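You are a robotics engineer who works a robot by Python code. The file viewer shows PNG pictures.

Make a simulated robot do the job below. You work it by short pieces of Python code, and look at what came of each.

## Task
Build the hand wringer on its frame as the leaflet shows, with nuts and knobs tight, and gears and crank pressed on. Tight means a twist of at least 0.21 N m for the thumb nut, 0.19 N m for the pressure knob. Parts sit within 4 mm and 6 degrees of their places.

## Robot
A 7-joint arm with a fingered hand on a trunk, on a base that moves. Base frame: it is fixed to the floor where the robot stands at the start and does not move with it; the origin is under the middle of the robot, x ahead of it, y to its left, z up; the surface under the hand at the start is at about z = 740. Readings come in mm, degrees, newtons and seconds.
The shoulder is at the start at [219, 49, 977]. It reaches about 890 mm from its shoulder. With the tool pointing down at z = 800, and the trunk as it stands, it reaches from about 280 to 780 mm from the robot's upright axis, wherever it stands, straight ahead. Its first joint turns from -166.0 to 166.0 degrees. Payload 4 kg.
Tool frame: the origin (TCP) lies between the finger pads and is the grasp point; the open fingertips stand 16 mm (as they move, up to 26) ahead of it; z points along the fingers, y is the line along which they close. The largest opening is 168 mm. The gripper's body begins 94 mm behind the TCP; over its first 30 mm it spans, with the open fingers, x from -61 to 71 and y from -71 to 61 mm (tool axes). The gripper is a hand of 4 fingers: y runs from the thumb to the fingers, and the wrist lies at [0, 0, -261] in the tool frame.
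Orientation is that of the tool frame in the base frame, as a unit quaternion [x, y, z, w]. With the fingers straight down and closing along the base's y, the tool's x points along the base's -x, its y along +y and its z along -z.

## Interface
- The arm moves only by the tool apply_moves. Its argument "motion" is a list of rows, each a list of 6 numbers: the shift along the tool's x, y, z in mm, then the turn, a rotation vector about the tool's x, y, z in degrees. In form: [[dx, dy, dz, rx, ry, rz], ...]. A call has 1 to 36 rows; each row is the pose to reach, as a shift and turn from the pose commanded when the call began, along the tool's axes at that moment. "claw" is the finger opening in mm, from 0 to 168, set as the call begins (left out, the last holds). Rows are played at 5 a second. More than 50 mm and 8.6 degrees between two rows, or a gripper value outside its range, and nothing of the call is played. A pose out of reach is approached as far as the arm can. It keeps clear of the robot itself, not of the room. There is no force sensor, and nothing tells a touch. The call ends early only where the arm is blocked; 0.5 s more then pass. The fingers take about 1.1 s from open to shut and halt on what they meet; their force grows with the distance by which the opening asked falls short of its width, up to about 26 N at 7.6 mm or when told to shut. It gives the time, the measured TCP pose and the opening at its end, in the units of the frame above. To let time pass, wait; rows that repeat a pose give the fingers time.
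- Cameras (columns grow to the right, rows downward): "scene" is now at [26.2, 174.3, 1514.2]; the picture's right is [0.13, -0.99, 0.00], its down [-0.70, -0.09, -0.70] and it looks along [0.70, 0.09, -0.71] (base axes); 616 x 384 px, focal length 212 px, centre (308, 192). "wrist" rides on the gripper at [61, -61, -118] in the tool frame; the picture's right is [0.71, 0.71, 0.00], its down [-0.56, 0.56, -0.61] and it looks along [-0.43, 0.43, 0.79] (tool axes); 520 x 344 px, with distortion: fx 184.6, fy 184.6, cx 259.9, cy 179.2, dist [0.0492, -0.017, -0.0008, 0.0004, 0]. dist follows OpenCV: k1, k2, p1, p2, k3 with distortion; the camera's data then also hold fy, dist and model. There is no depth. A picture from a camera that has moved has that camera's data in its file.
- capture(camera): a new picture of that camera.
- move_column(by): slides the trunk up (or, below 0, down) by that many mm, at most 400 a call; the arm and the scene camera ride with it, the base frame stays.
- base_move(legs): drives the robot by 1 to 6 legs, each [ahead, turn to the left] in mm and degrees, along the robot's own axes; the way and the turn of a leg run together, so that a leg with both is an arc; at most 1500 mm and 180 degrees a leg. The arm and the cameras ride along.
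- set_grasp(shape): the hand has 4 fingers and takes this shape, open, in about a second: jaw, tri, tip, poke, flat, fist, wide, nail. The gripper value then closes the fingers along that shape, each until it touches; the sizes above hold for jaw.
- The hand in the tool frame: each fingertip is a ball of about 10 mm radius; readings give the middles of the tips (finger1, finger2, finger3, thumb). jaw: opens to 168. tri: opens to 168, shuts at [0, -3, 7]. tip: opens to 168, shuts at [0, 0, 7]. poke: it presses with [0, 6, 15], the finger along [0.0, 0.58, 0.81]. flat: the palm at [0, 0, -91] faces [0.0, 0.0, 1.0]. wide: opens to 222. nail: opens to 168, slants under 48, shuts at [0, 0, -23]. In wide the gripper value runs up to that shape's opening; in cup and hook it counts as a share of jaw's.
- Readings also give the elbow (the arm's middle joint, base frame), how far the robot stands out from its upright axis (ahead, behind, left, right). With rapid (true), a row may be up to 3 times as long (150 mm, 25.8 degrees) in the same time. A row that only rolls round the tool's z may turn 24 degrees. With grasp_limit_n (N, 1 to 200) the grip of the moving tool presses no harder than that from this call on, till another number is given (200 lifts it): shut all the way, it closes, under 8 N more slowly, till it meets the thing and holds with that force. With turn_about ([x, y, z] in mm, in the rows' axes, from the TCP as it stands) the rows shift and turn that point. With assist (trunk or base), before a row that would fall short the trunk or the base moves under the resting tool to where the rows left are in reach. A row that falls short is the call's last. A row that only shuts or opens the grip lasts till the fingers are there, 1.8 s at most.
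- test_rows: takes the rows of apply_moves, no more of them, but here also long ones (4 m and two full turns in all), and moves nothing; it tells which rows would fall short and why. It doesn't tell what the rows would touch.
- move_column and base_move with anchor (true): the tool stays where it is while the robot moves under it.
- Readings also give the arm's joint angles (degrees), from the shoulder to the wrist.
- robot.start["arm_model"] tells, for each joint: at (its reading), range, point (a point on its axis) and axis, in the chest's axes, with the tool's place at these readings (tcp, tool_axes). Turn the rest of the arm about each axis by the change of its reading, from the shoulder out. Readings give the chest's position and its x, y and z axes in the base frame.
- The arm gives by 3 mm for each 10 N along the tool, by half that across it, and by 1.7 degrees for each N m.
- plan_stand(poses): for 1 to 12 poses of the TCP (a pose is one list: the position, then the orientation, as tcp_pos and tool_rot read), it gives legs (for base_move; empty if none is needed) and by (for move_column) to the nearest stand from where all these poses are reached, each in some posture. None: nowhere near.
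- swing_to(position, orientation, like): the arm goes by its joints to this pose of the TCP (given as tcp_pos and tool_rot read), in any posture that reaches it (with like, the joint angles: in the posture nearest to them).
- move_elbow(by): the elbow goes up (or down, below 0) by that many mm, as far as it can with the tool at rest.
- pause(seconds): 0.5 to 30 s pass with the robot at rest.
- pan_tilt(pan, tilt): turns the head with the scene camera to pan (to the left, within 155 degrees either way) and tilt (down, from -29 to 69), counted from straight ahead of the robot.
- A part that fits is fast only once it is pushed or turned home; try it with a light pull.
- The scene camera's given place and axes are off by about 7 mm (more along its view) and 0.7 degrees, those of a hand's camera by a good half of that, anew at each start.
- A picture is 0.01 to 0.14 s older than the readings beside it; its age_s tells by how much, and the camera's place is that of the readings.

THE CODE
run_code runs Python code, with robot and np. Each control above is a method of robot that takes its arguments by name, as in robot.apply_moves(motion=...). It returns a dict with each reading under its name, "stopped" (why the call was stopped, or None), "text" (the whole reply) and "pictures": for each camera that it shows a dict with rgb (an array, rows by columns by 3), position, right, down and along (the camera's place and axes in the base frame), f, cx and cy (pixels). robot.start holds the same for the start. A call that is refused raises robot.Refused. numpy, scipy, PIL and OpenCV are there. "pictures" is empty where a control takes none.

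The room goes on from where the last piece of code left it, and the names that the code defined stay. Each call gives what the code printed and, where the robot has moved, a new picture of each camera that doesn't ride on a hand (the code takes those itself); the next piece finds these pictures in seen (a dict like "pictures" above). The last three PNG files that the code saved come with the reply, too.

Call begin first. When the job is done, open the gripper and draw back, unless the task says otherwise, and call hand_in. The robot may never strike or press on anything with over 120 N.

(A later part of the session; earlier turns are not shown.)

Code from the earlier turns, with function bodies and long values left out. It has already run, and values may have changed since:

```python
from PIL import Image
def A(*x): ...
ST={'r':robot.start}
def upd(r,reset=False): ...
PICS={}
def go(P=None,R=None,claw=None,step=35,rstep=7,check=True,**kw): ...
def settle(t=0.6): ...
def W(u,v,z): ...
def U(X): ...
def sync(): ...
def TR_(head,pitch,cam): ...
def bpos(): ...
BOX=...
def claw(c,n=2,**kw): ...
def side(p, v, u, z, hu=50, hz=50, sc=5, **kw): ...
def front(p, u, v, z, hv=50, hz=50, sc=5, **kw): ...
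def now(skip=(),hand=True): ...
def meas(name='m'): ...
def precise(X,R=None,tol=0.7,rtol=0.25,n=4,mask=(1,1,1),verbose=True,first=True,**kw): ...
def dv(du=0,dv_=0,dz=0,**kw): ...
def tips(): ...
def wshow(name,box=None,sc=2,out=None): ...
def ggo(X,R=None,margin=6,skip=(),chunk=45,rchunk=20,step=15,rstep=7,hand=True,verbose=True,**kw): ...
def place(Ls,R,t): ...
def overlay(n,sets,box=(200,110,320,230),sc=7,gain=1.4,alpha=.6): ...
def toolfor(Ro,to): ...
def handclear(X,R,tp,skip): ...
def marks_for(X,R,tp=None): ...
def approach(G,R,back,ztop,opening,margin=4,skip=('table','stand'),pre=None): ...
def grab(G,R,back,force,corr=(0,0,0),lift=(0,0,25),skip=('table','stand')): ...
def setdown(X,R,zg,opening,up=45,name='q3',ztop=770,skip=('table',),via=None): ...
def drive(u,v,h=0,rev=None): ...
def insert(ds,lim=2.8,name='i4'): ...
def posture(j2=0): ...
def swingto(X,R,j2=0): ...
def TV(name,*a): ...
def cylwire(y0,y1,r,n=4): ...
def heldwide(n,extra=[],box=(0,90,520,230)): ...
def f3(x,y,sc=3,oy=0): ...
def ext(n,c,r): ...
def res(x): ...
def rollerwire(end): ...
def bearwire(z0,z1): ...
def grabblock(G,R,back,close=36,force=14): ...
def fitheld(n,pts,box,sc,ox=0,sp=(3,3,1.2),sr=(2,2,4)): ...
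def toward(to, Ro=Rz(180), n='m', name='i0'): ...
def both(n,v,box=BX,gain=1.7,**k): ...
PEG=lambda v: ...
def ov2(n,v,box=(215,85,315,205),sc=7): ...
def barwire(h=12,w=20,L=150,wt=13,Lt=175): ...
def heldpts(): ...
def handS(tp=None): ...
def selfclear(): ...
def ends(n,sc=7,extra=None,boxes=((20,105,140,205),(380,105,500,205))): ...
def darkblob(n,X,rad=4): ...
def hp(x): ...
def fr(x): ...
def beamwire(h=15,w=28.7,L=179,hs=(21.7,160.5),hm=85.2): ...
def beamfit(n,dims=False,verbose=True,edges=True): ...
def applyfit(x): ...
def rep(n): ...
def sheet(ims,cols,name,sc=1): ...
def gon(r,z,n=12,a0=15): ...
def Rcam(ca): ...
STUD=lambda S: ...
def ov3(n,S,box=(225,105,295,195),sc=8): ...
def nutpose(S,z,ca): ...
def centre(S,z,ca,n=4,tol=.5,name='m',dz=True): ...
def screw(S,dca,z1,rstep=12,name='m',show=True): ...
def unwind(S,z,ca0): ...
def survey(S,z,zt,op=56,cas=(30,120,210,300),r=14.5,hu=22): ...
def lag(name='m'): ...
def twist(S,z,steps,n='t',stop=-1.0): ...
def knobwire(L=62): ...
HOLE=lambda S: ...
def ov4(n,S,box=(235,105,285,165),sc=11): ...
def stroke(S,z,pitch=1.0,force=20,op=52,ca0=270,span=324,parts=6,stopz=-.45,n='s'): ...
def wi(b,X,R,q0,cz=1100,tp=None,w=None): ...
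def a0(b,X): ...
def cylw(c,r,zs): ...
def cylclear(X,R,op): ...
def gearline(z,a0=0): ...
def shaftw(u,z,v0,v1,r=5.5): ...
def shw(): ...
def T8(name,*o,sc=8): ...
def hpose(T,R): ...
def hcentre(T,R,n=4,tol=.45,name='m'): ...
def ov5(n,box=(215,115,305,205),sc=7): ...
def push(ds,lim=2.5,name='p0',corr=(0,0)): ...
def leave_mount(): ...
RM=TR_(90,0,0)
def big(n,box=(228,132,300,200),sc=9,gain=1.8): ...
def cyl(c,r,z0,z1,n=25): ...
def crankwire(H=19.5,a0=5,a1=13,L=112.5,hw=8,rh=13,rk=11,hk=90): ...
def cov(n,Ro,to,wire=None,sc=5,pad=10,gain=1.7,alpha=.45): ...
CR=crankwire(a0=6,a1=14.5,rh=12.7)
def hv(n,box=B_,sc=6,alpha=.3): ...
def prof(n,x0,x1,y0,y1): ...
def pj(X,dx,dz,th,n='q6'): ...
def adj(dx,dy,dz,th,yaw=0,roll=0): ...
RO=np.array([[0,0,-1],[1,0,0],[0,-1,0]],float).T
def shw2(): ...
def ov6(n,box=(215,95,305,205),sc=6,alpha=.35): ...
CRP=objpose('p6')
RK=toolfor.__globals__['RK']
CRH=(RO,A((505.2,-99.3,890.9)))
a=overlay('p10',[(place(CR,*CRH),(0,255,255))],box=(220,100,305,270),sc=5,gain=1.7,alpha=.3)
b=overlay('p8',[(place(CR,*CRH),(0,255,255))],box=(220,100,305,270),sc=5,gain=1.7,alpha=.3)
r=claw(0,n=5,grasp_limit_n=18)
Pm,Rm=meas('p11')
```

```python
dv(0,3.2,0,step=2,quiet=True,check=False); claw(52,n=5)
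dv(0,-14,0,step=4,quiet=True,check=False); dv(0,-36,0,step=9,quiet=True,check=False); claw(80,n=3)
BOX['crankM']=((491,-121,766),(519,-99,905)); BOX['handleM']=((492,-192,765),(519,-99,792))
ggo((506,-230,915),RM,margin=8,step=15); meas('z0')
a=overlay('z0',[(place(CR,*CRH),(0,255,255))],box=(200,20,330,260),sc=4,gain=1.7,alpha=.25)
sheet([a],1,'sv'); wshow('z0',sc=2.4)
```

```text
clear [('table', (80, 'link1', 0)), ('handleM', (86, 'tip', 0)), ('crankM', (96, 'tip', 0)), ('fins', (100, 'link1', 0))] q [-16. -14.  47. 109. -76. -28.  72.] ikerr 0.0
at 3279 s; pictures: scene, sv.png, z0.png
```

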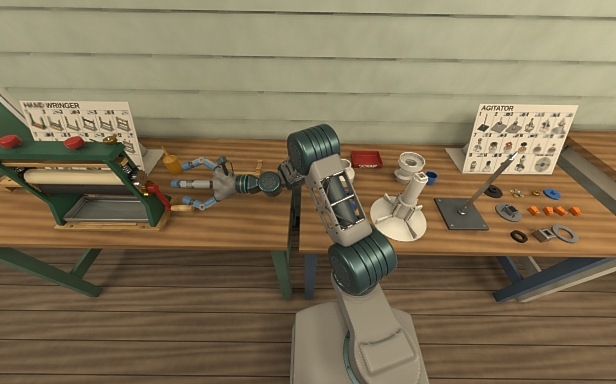

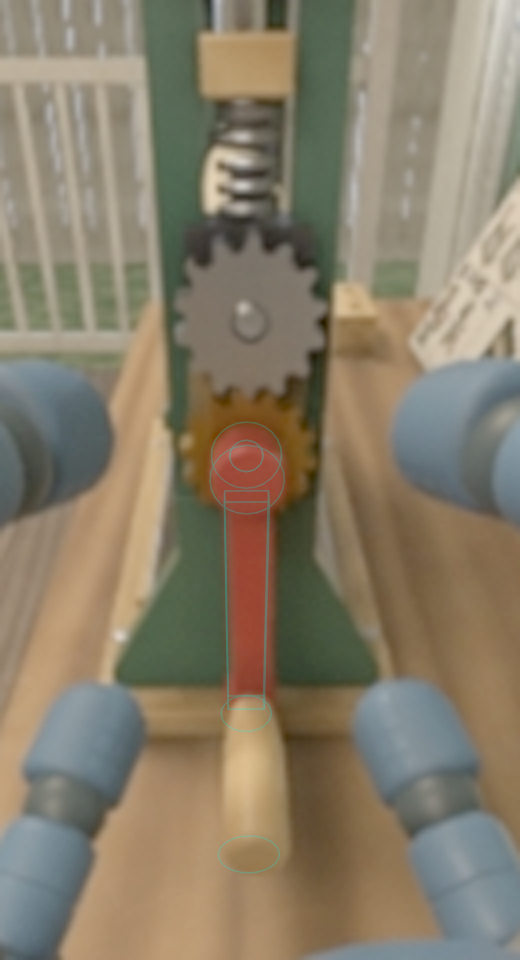

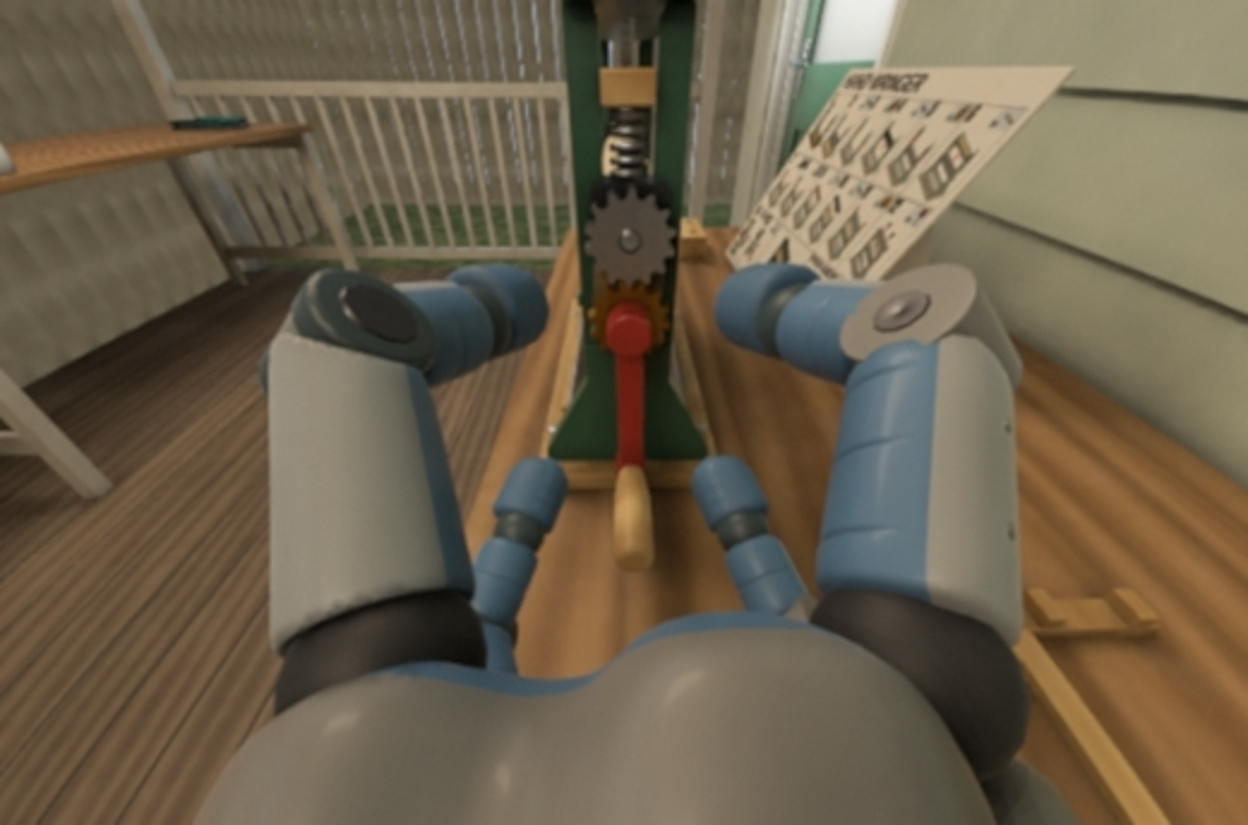

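```python
Rup=TR_(90,-8,0)
ggo((506,-200,985),Rup,margin=15,step=15); meas('z1'); print(U(PICS['z1']['position']))
ggo((470,-190,985),TR_(90,-8,0),margin=15,step=15); meas('z2'); print(U(PICS['z2']['position']))
sheet([side('z1',-71,506,1040,50,45,7,gain=1.6),side('z2',-71,506,1040,50,45,7,gain=1.6)],2,'sv')
```

```text
clear [('crankM', (76, 'tip', 0)), ('gearU', (79, 'tip', 0)), ('table', (80, 'link1', 0)), ('shaft2', (82, 'tip', 0))] q [-17. -17.  43. 102. -76. -33.  82.] ikerr 0.0
[ 504.3 -330.2 1060.6]
clear [('crankM', (66, 'tip', 0)), ('shaft2', (71, 'tip', 0)), ('gearU', (72, 'tip', 0)), ('shaft1', (76, 'tip', 0))] q [-15. -25.  41. 108. -74. -38.  79.] ikerr 0.0
[ 466.4 -322.8 1059.5]
at 3283 s; pictures: scene, sv.png
```

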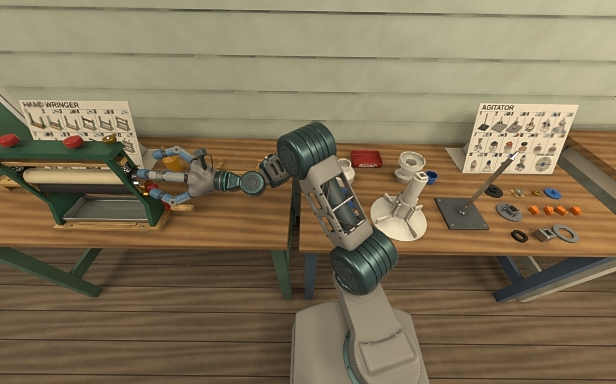

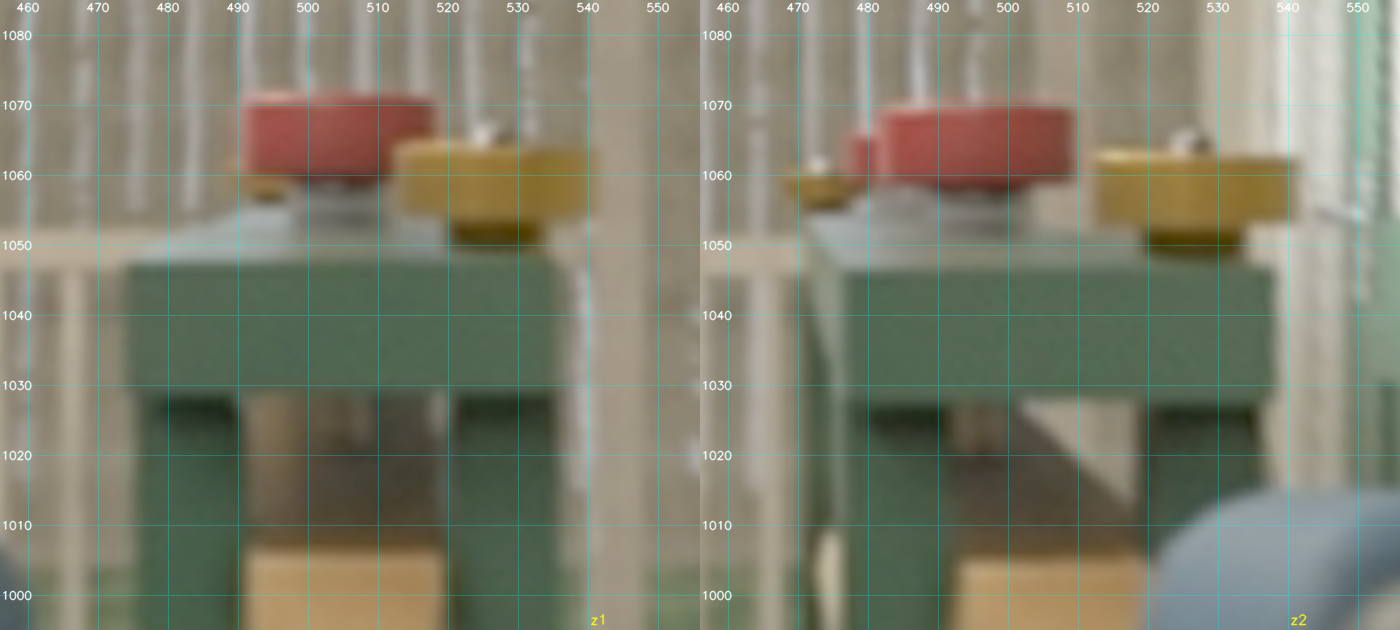

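```python
ggo((506,-240,960),RM,margin=15,step=15,verbose=False)
leave_mount()
drive(30,90,0,rev=False)
u0,v0,h0=bpos()
r=upd(robot.base_move(legs=[[-275-float(u0),0]]),True); sync(); print(bpos(),r['stopped'])
```

```text
t 3294.8 tcp [ 584.5 -328.1 1078.3] err [-0.8 -0.1  0. ] rot err 0.1 grip 80.0 J [-30.5, -12.4, -9.7, 112.2, 2.1, 62.5, 118.0] 
chest 1092.6 [-577.0, 13.0]
like [  0.  -0. -31. 117.  -1.  84. -45.] 0.0 clear 120
t 3303.0 tcp [ 649.4 -635.2 1135.1] err [-1.2  1.6  0.1] rot err 0.2 grip 80.0 J [0.1, 0.0, -30.9, 117.0, -0.1, 84.0, -44.9] 
t 3316.8 tcp [ 429.2  234.8 1135. ] err [-0.6  1.7  0. ] rot err 0.3 grip 80.0 J [0.7, -0.8, -30.5, 116.6, -0.7, 83.9, -44.6] 
stand [ 22.5 109.9   1.6]
t 3319.5 tcp [ 151.3  157.5 1135.3] err [1.3 0.8 0.4] rot err 0.1 grip 80.0 J [0.6, -0.8, -30.2, 116.5, -0.7, 83.8, -44.6] 
(np.float64(-267.58265022269586), np.float64(104.02406115797645), 1.6999999999999993) None
at 3319 s; pictures: scene
```

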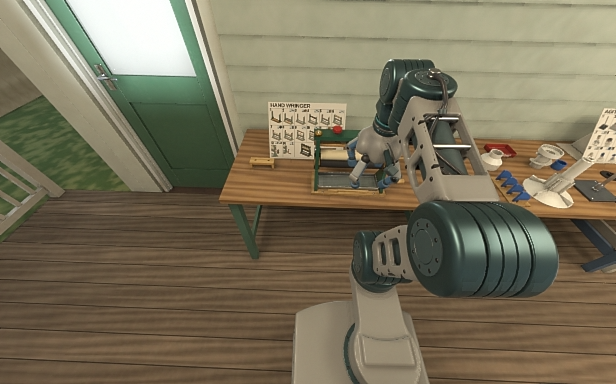

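```python
claw(150,n=4)
ggo((330,100,1140),TR_(0,45,180),margin=20,step=25,chunk=80,verbose=False)
ggo((420,90,1138),TR_(0,0,180),margin=15,step=25,chunk=80); meas('z3'); print(U(PICS['z3']['position']))
ggo((420,90,1100),TR_(0,0,180),margin=10,step=25,chunk=80); meas('z4'); print(U(PICS['z4']['position']))
sheet([front('z3',506,89,1030,190,55,4,gain=1.6,grid=0),front('z4',506,89,1030,190,55,4,gain=1.6,grid=0)],1,'sv')
```

```text
clear [('beamF', (48, 'tip', 0)), ('knobL', (49, 'tip', 0)), ('knobR', (49, 'tip', 0)), ('barF', (83, 'tip', 0))] q [ 22. -45.   2. 147.  41. -51. -11.] ikerr 0.1
[ 302.4   87.5 1048.5]
clear [('beamF', (38, 'tip', 0)), ('knobL', (50, 'tip', 0)), ('knobR', (50, 'tip', 0)), ('barF', (58, 'tip', 0))] q [ 28. -59.  22. 146.  72. -55.  24.] ikerr 0.2
[ 301.1   88.3 1009.4]
at 3329 s; pictures: scene, sv.png
```

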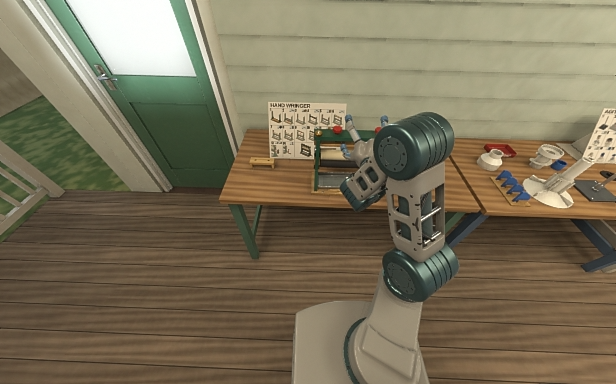

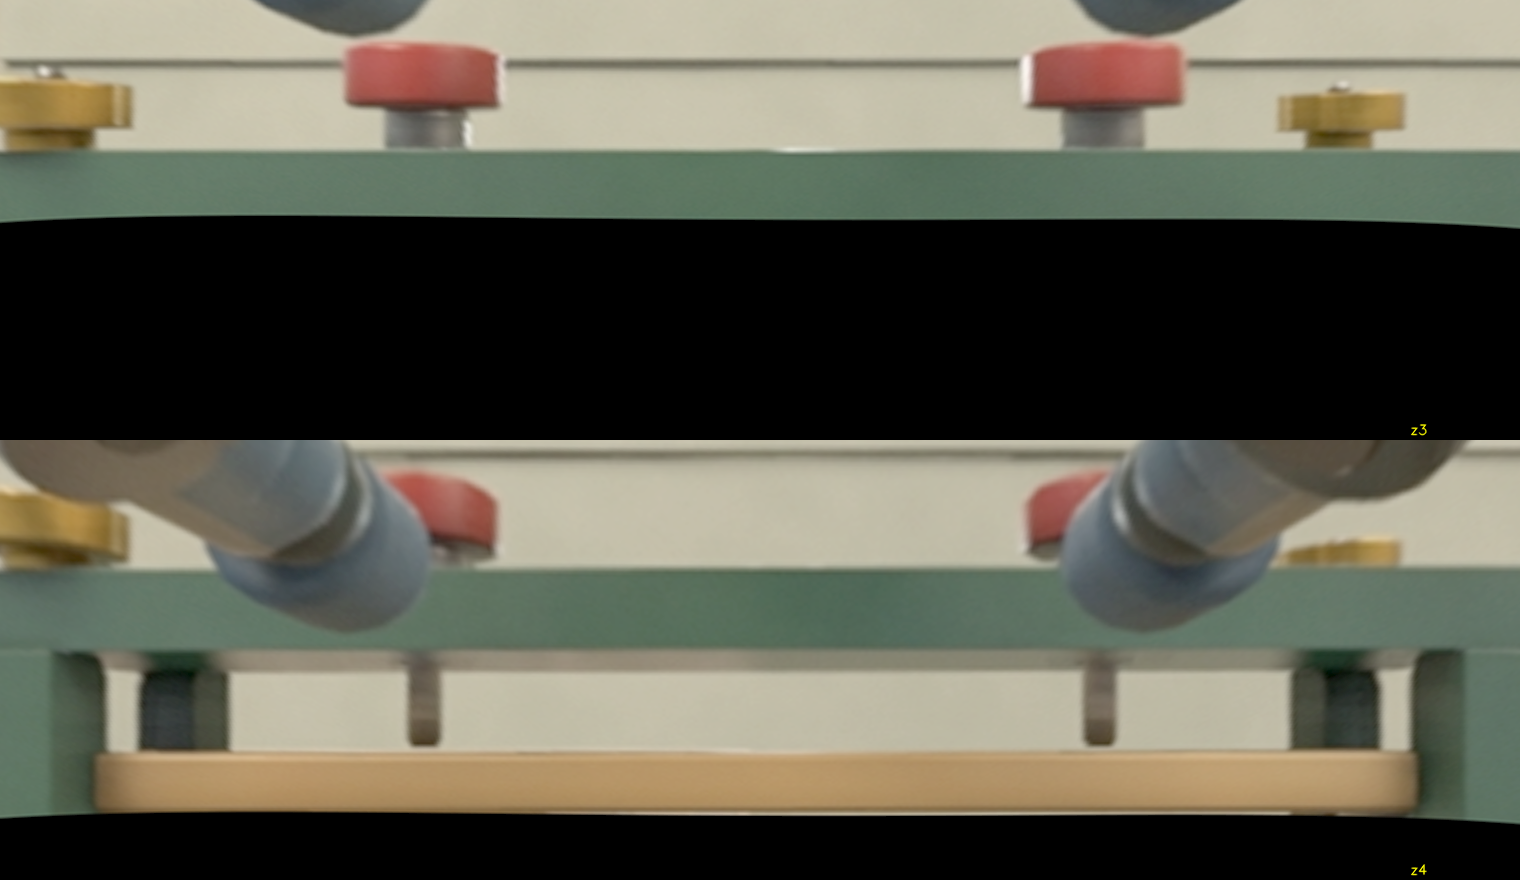

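```python
ggo((400,95,1135),TR_(0,5,180),margin=10,step=25,chunk=80,verbose=False)
ggo((320,90,1080),TR_(0,45,180),margin=20,step=25,chunk=80,verbose=False)
ggo((330,40,900),TR_(0,60,180),margin=20,step=25,chunk=80); meas('z5'); print(U(PICS['z5']['position']))
sheet([front('z5',506,45,905,270,185,2.6,gain=1.5,grid=0)],1,'sv')
ggo((330,-105,860),TR_(0,50,180),margin=20,step=25,chunk=80); meas('z6'); print(U(PICS['z6']['position']))
sheet([front('z6',505,-115,880,95,135,4,gain=1.5)],1,'sv2')
```

```text
clear [('roller1', (90, 'tip', 0)), ('roller2', (90, 'tip', 0)), ('upR', (92, 'tip', 0)), ('stackR', (98, 'tip', 0))] q [ 54. -67.  18. 125.   7.   8. -33.] ikerr 0.0
[189.   38.2 956.3]
clear [('footR', (79, 'tip', 0)), ('upR', (87, 'tip', 0)), ('roller1', (94, 'tip', 0)), ('roller2', (95, 'tip', 0))] q [ 71. -58.  30. 124.  -8. -14. -56.] ikerr 0.0
[ 183.8 -108.4  892.9]
at 3339 s; pictures: scene, sv.png, sv2.png
```

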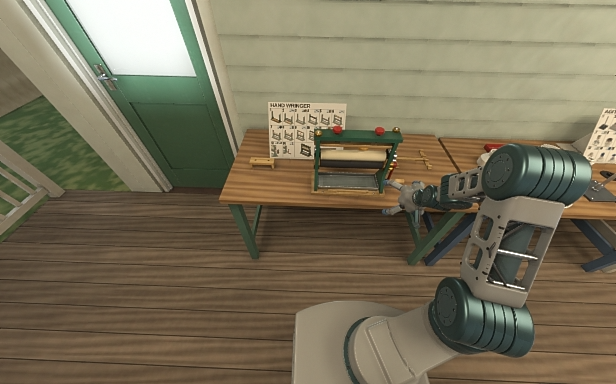

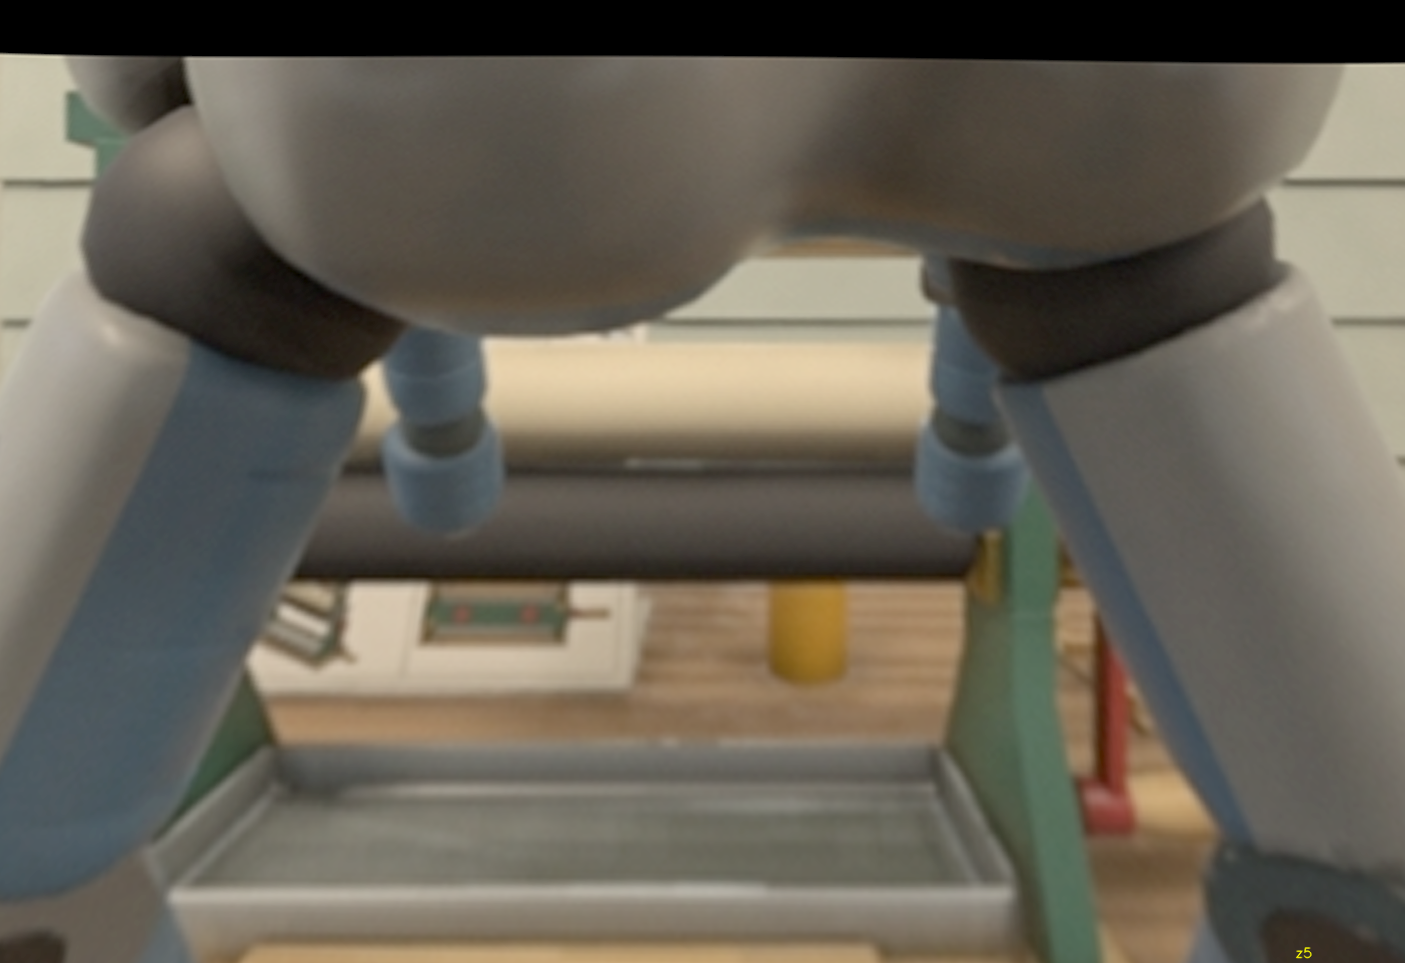

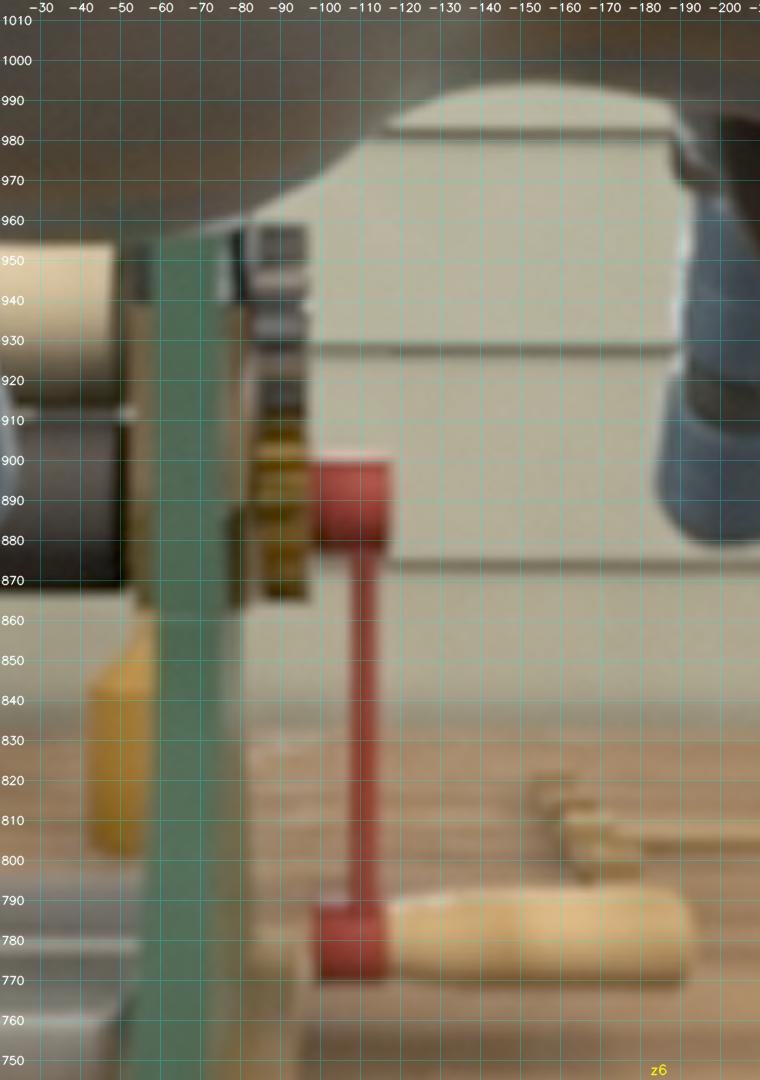

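```python
ggo((335,60,920),TR_(0,45,180),margin=20,step=25,chunk=80,verbose=False)
ggo((350,245,960),TR_(0,35,180),margin=20,step=25,chunk=80); meas('z7'); print(U(PICS['z7']['position']))
a=front('z7',505,235,935,70,125,4,gain=1.6)
ggo((350,90,980),TR_(0,35,180),margin=20,step=25,chunk=80,verbose=False)
ggo((350,-70,960),TR_(0,35,180),margin=20,step=25,chunk=80); meas('z8')
sheet([a,front('z8',505,-60,935,70,125,4,gain=1.6)],2,'sv')
```

```text
clear [('beamF', (78, 'tip', 0)), ('barF', (85, 'tip', 0)), ('upL', (86, 'tip', 0)), ('nutL', (86, 'tip', 0))] q [ 32. -89.  23. 127.  44.  -5.   3.] ikerr 0.0
[201.1 241.5 954. ]
clear [('beamF', (79, 'tip', 0)), ('barF', (86, 'tip', 0)), ('upR', (88, 'tip', 0)), ('gearU', (94, 'tip', 0))] q [ 73. -67.  17. 131.  -5. -23. -49.] ikerr 0.0
at 3352 s; pictures: scene, sv.png
```

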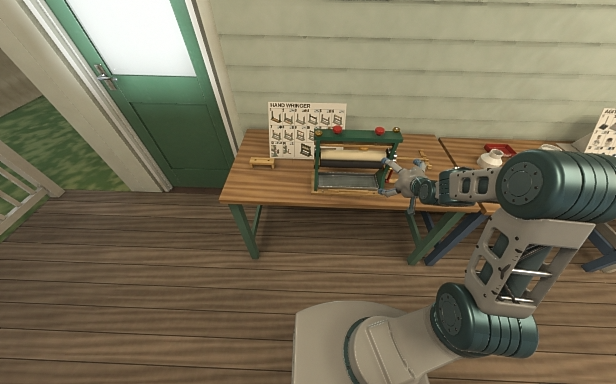

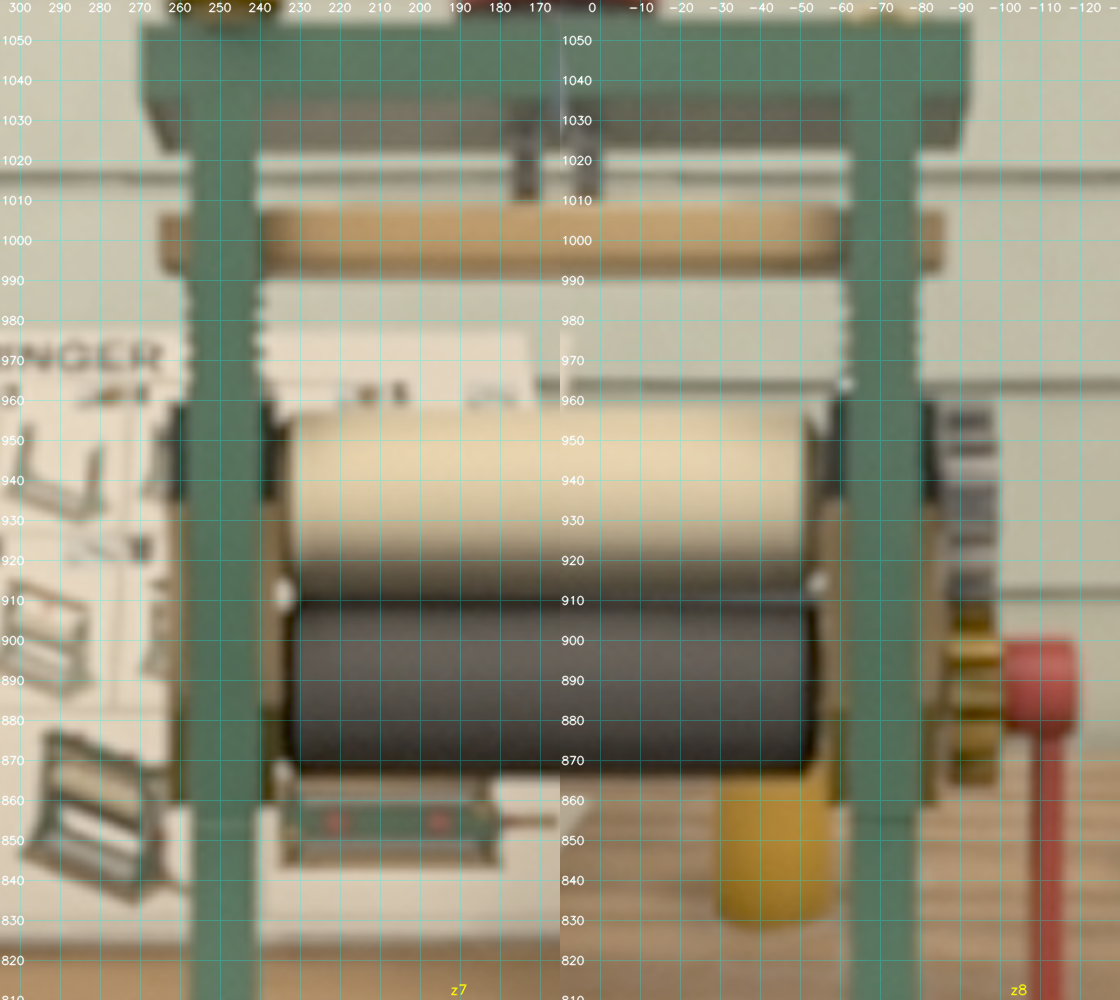

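```python
ggo((290,20,1050),TR_(0,55,180),margin=20,step=25,chunk=80,verbose=False)
u0,v0,h0=bpos(); swingto((u0+450,v0,1135),TR_(h0,80,180))
claw(120,n=4); settle(2); now()
p=robot.capture(camera='scene'); im=p['pictures']['scene']['rgb']
Image.fromarray(im).crop((200,80,560,260)).resize((1440,720),Image.BICUBIC).save('fin.png')
```

```text
like [  3.  -0. -31. 117.  -5.  84. -43.] 0.1 clear 125
t 3357.0 tcp [ 152.8  145.6 1134.8] err [ 1.   0.5 -0.2] rot err 0.4 grip 151.5 J [4.8, -3.2, -30.6, 116.9, -4.7, 83.6, -41.9] 
clear [('beamF', (247, 'tip', 0)), ('nutL', (250, 'tip', 0)), ('knobR', (252, 'tip', 0)), ('knobL', (254, 'tip', 0))] q [  5.  -4. -31. 117.  -5.  84. -42.] ikerr 0.1
at 3361 s; pictures: scene, fin.png
```

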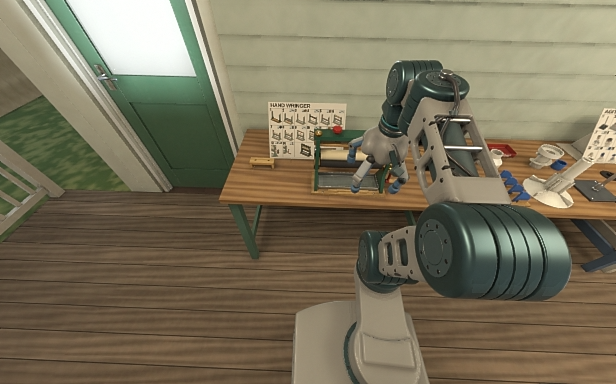

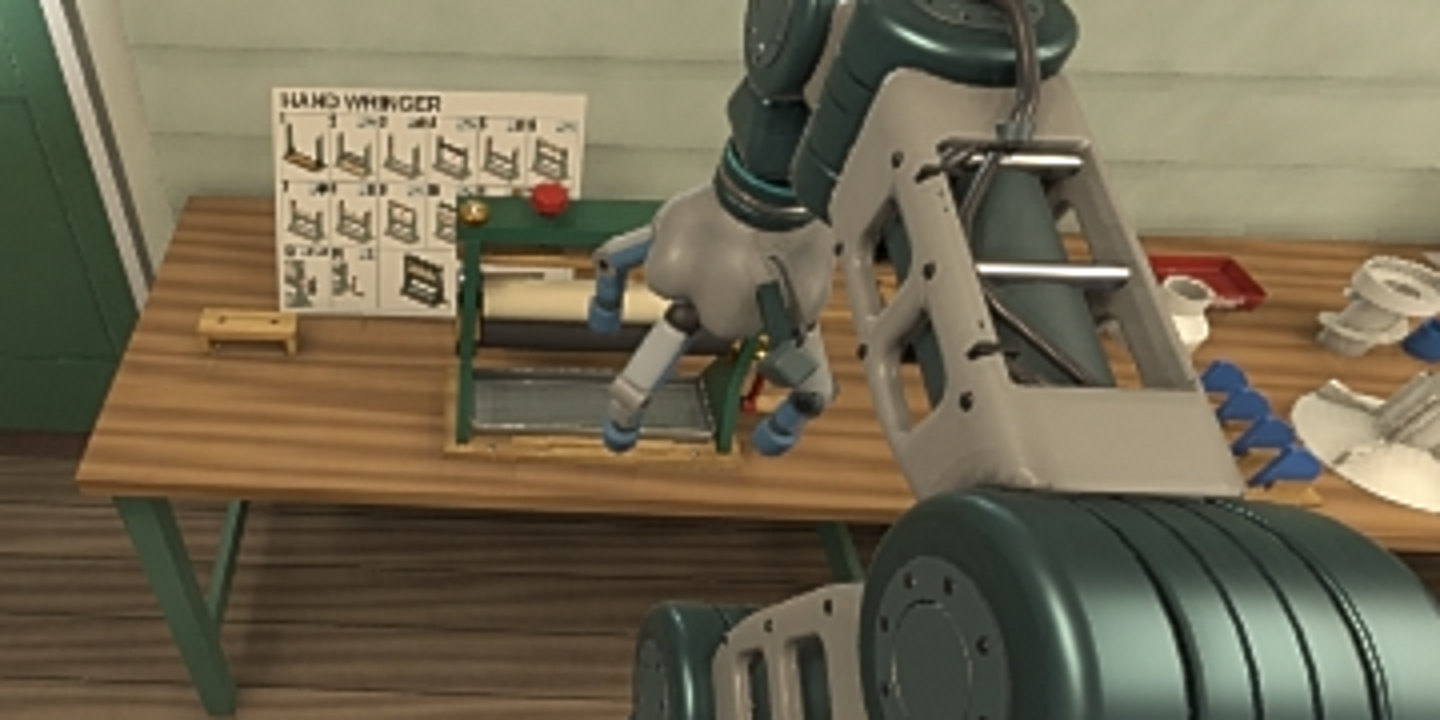

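Request:
hand_in()

```text
Handed in.
```

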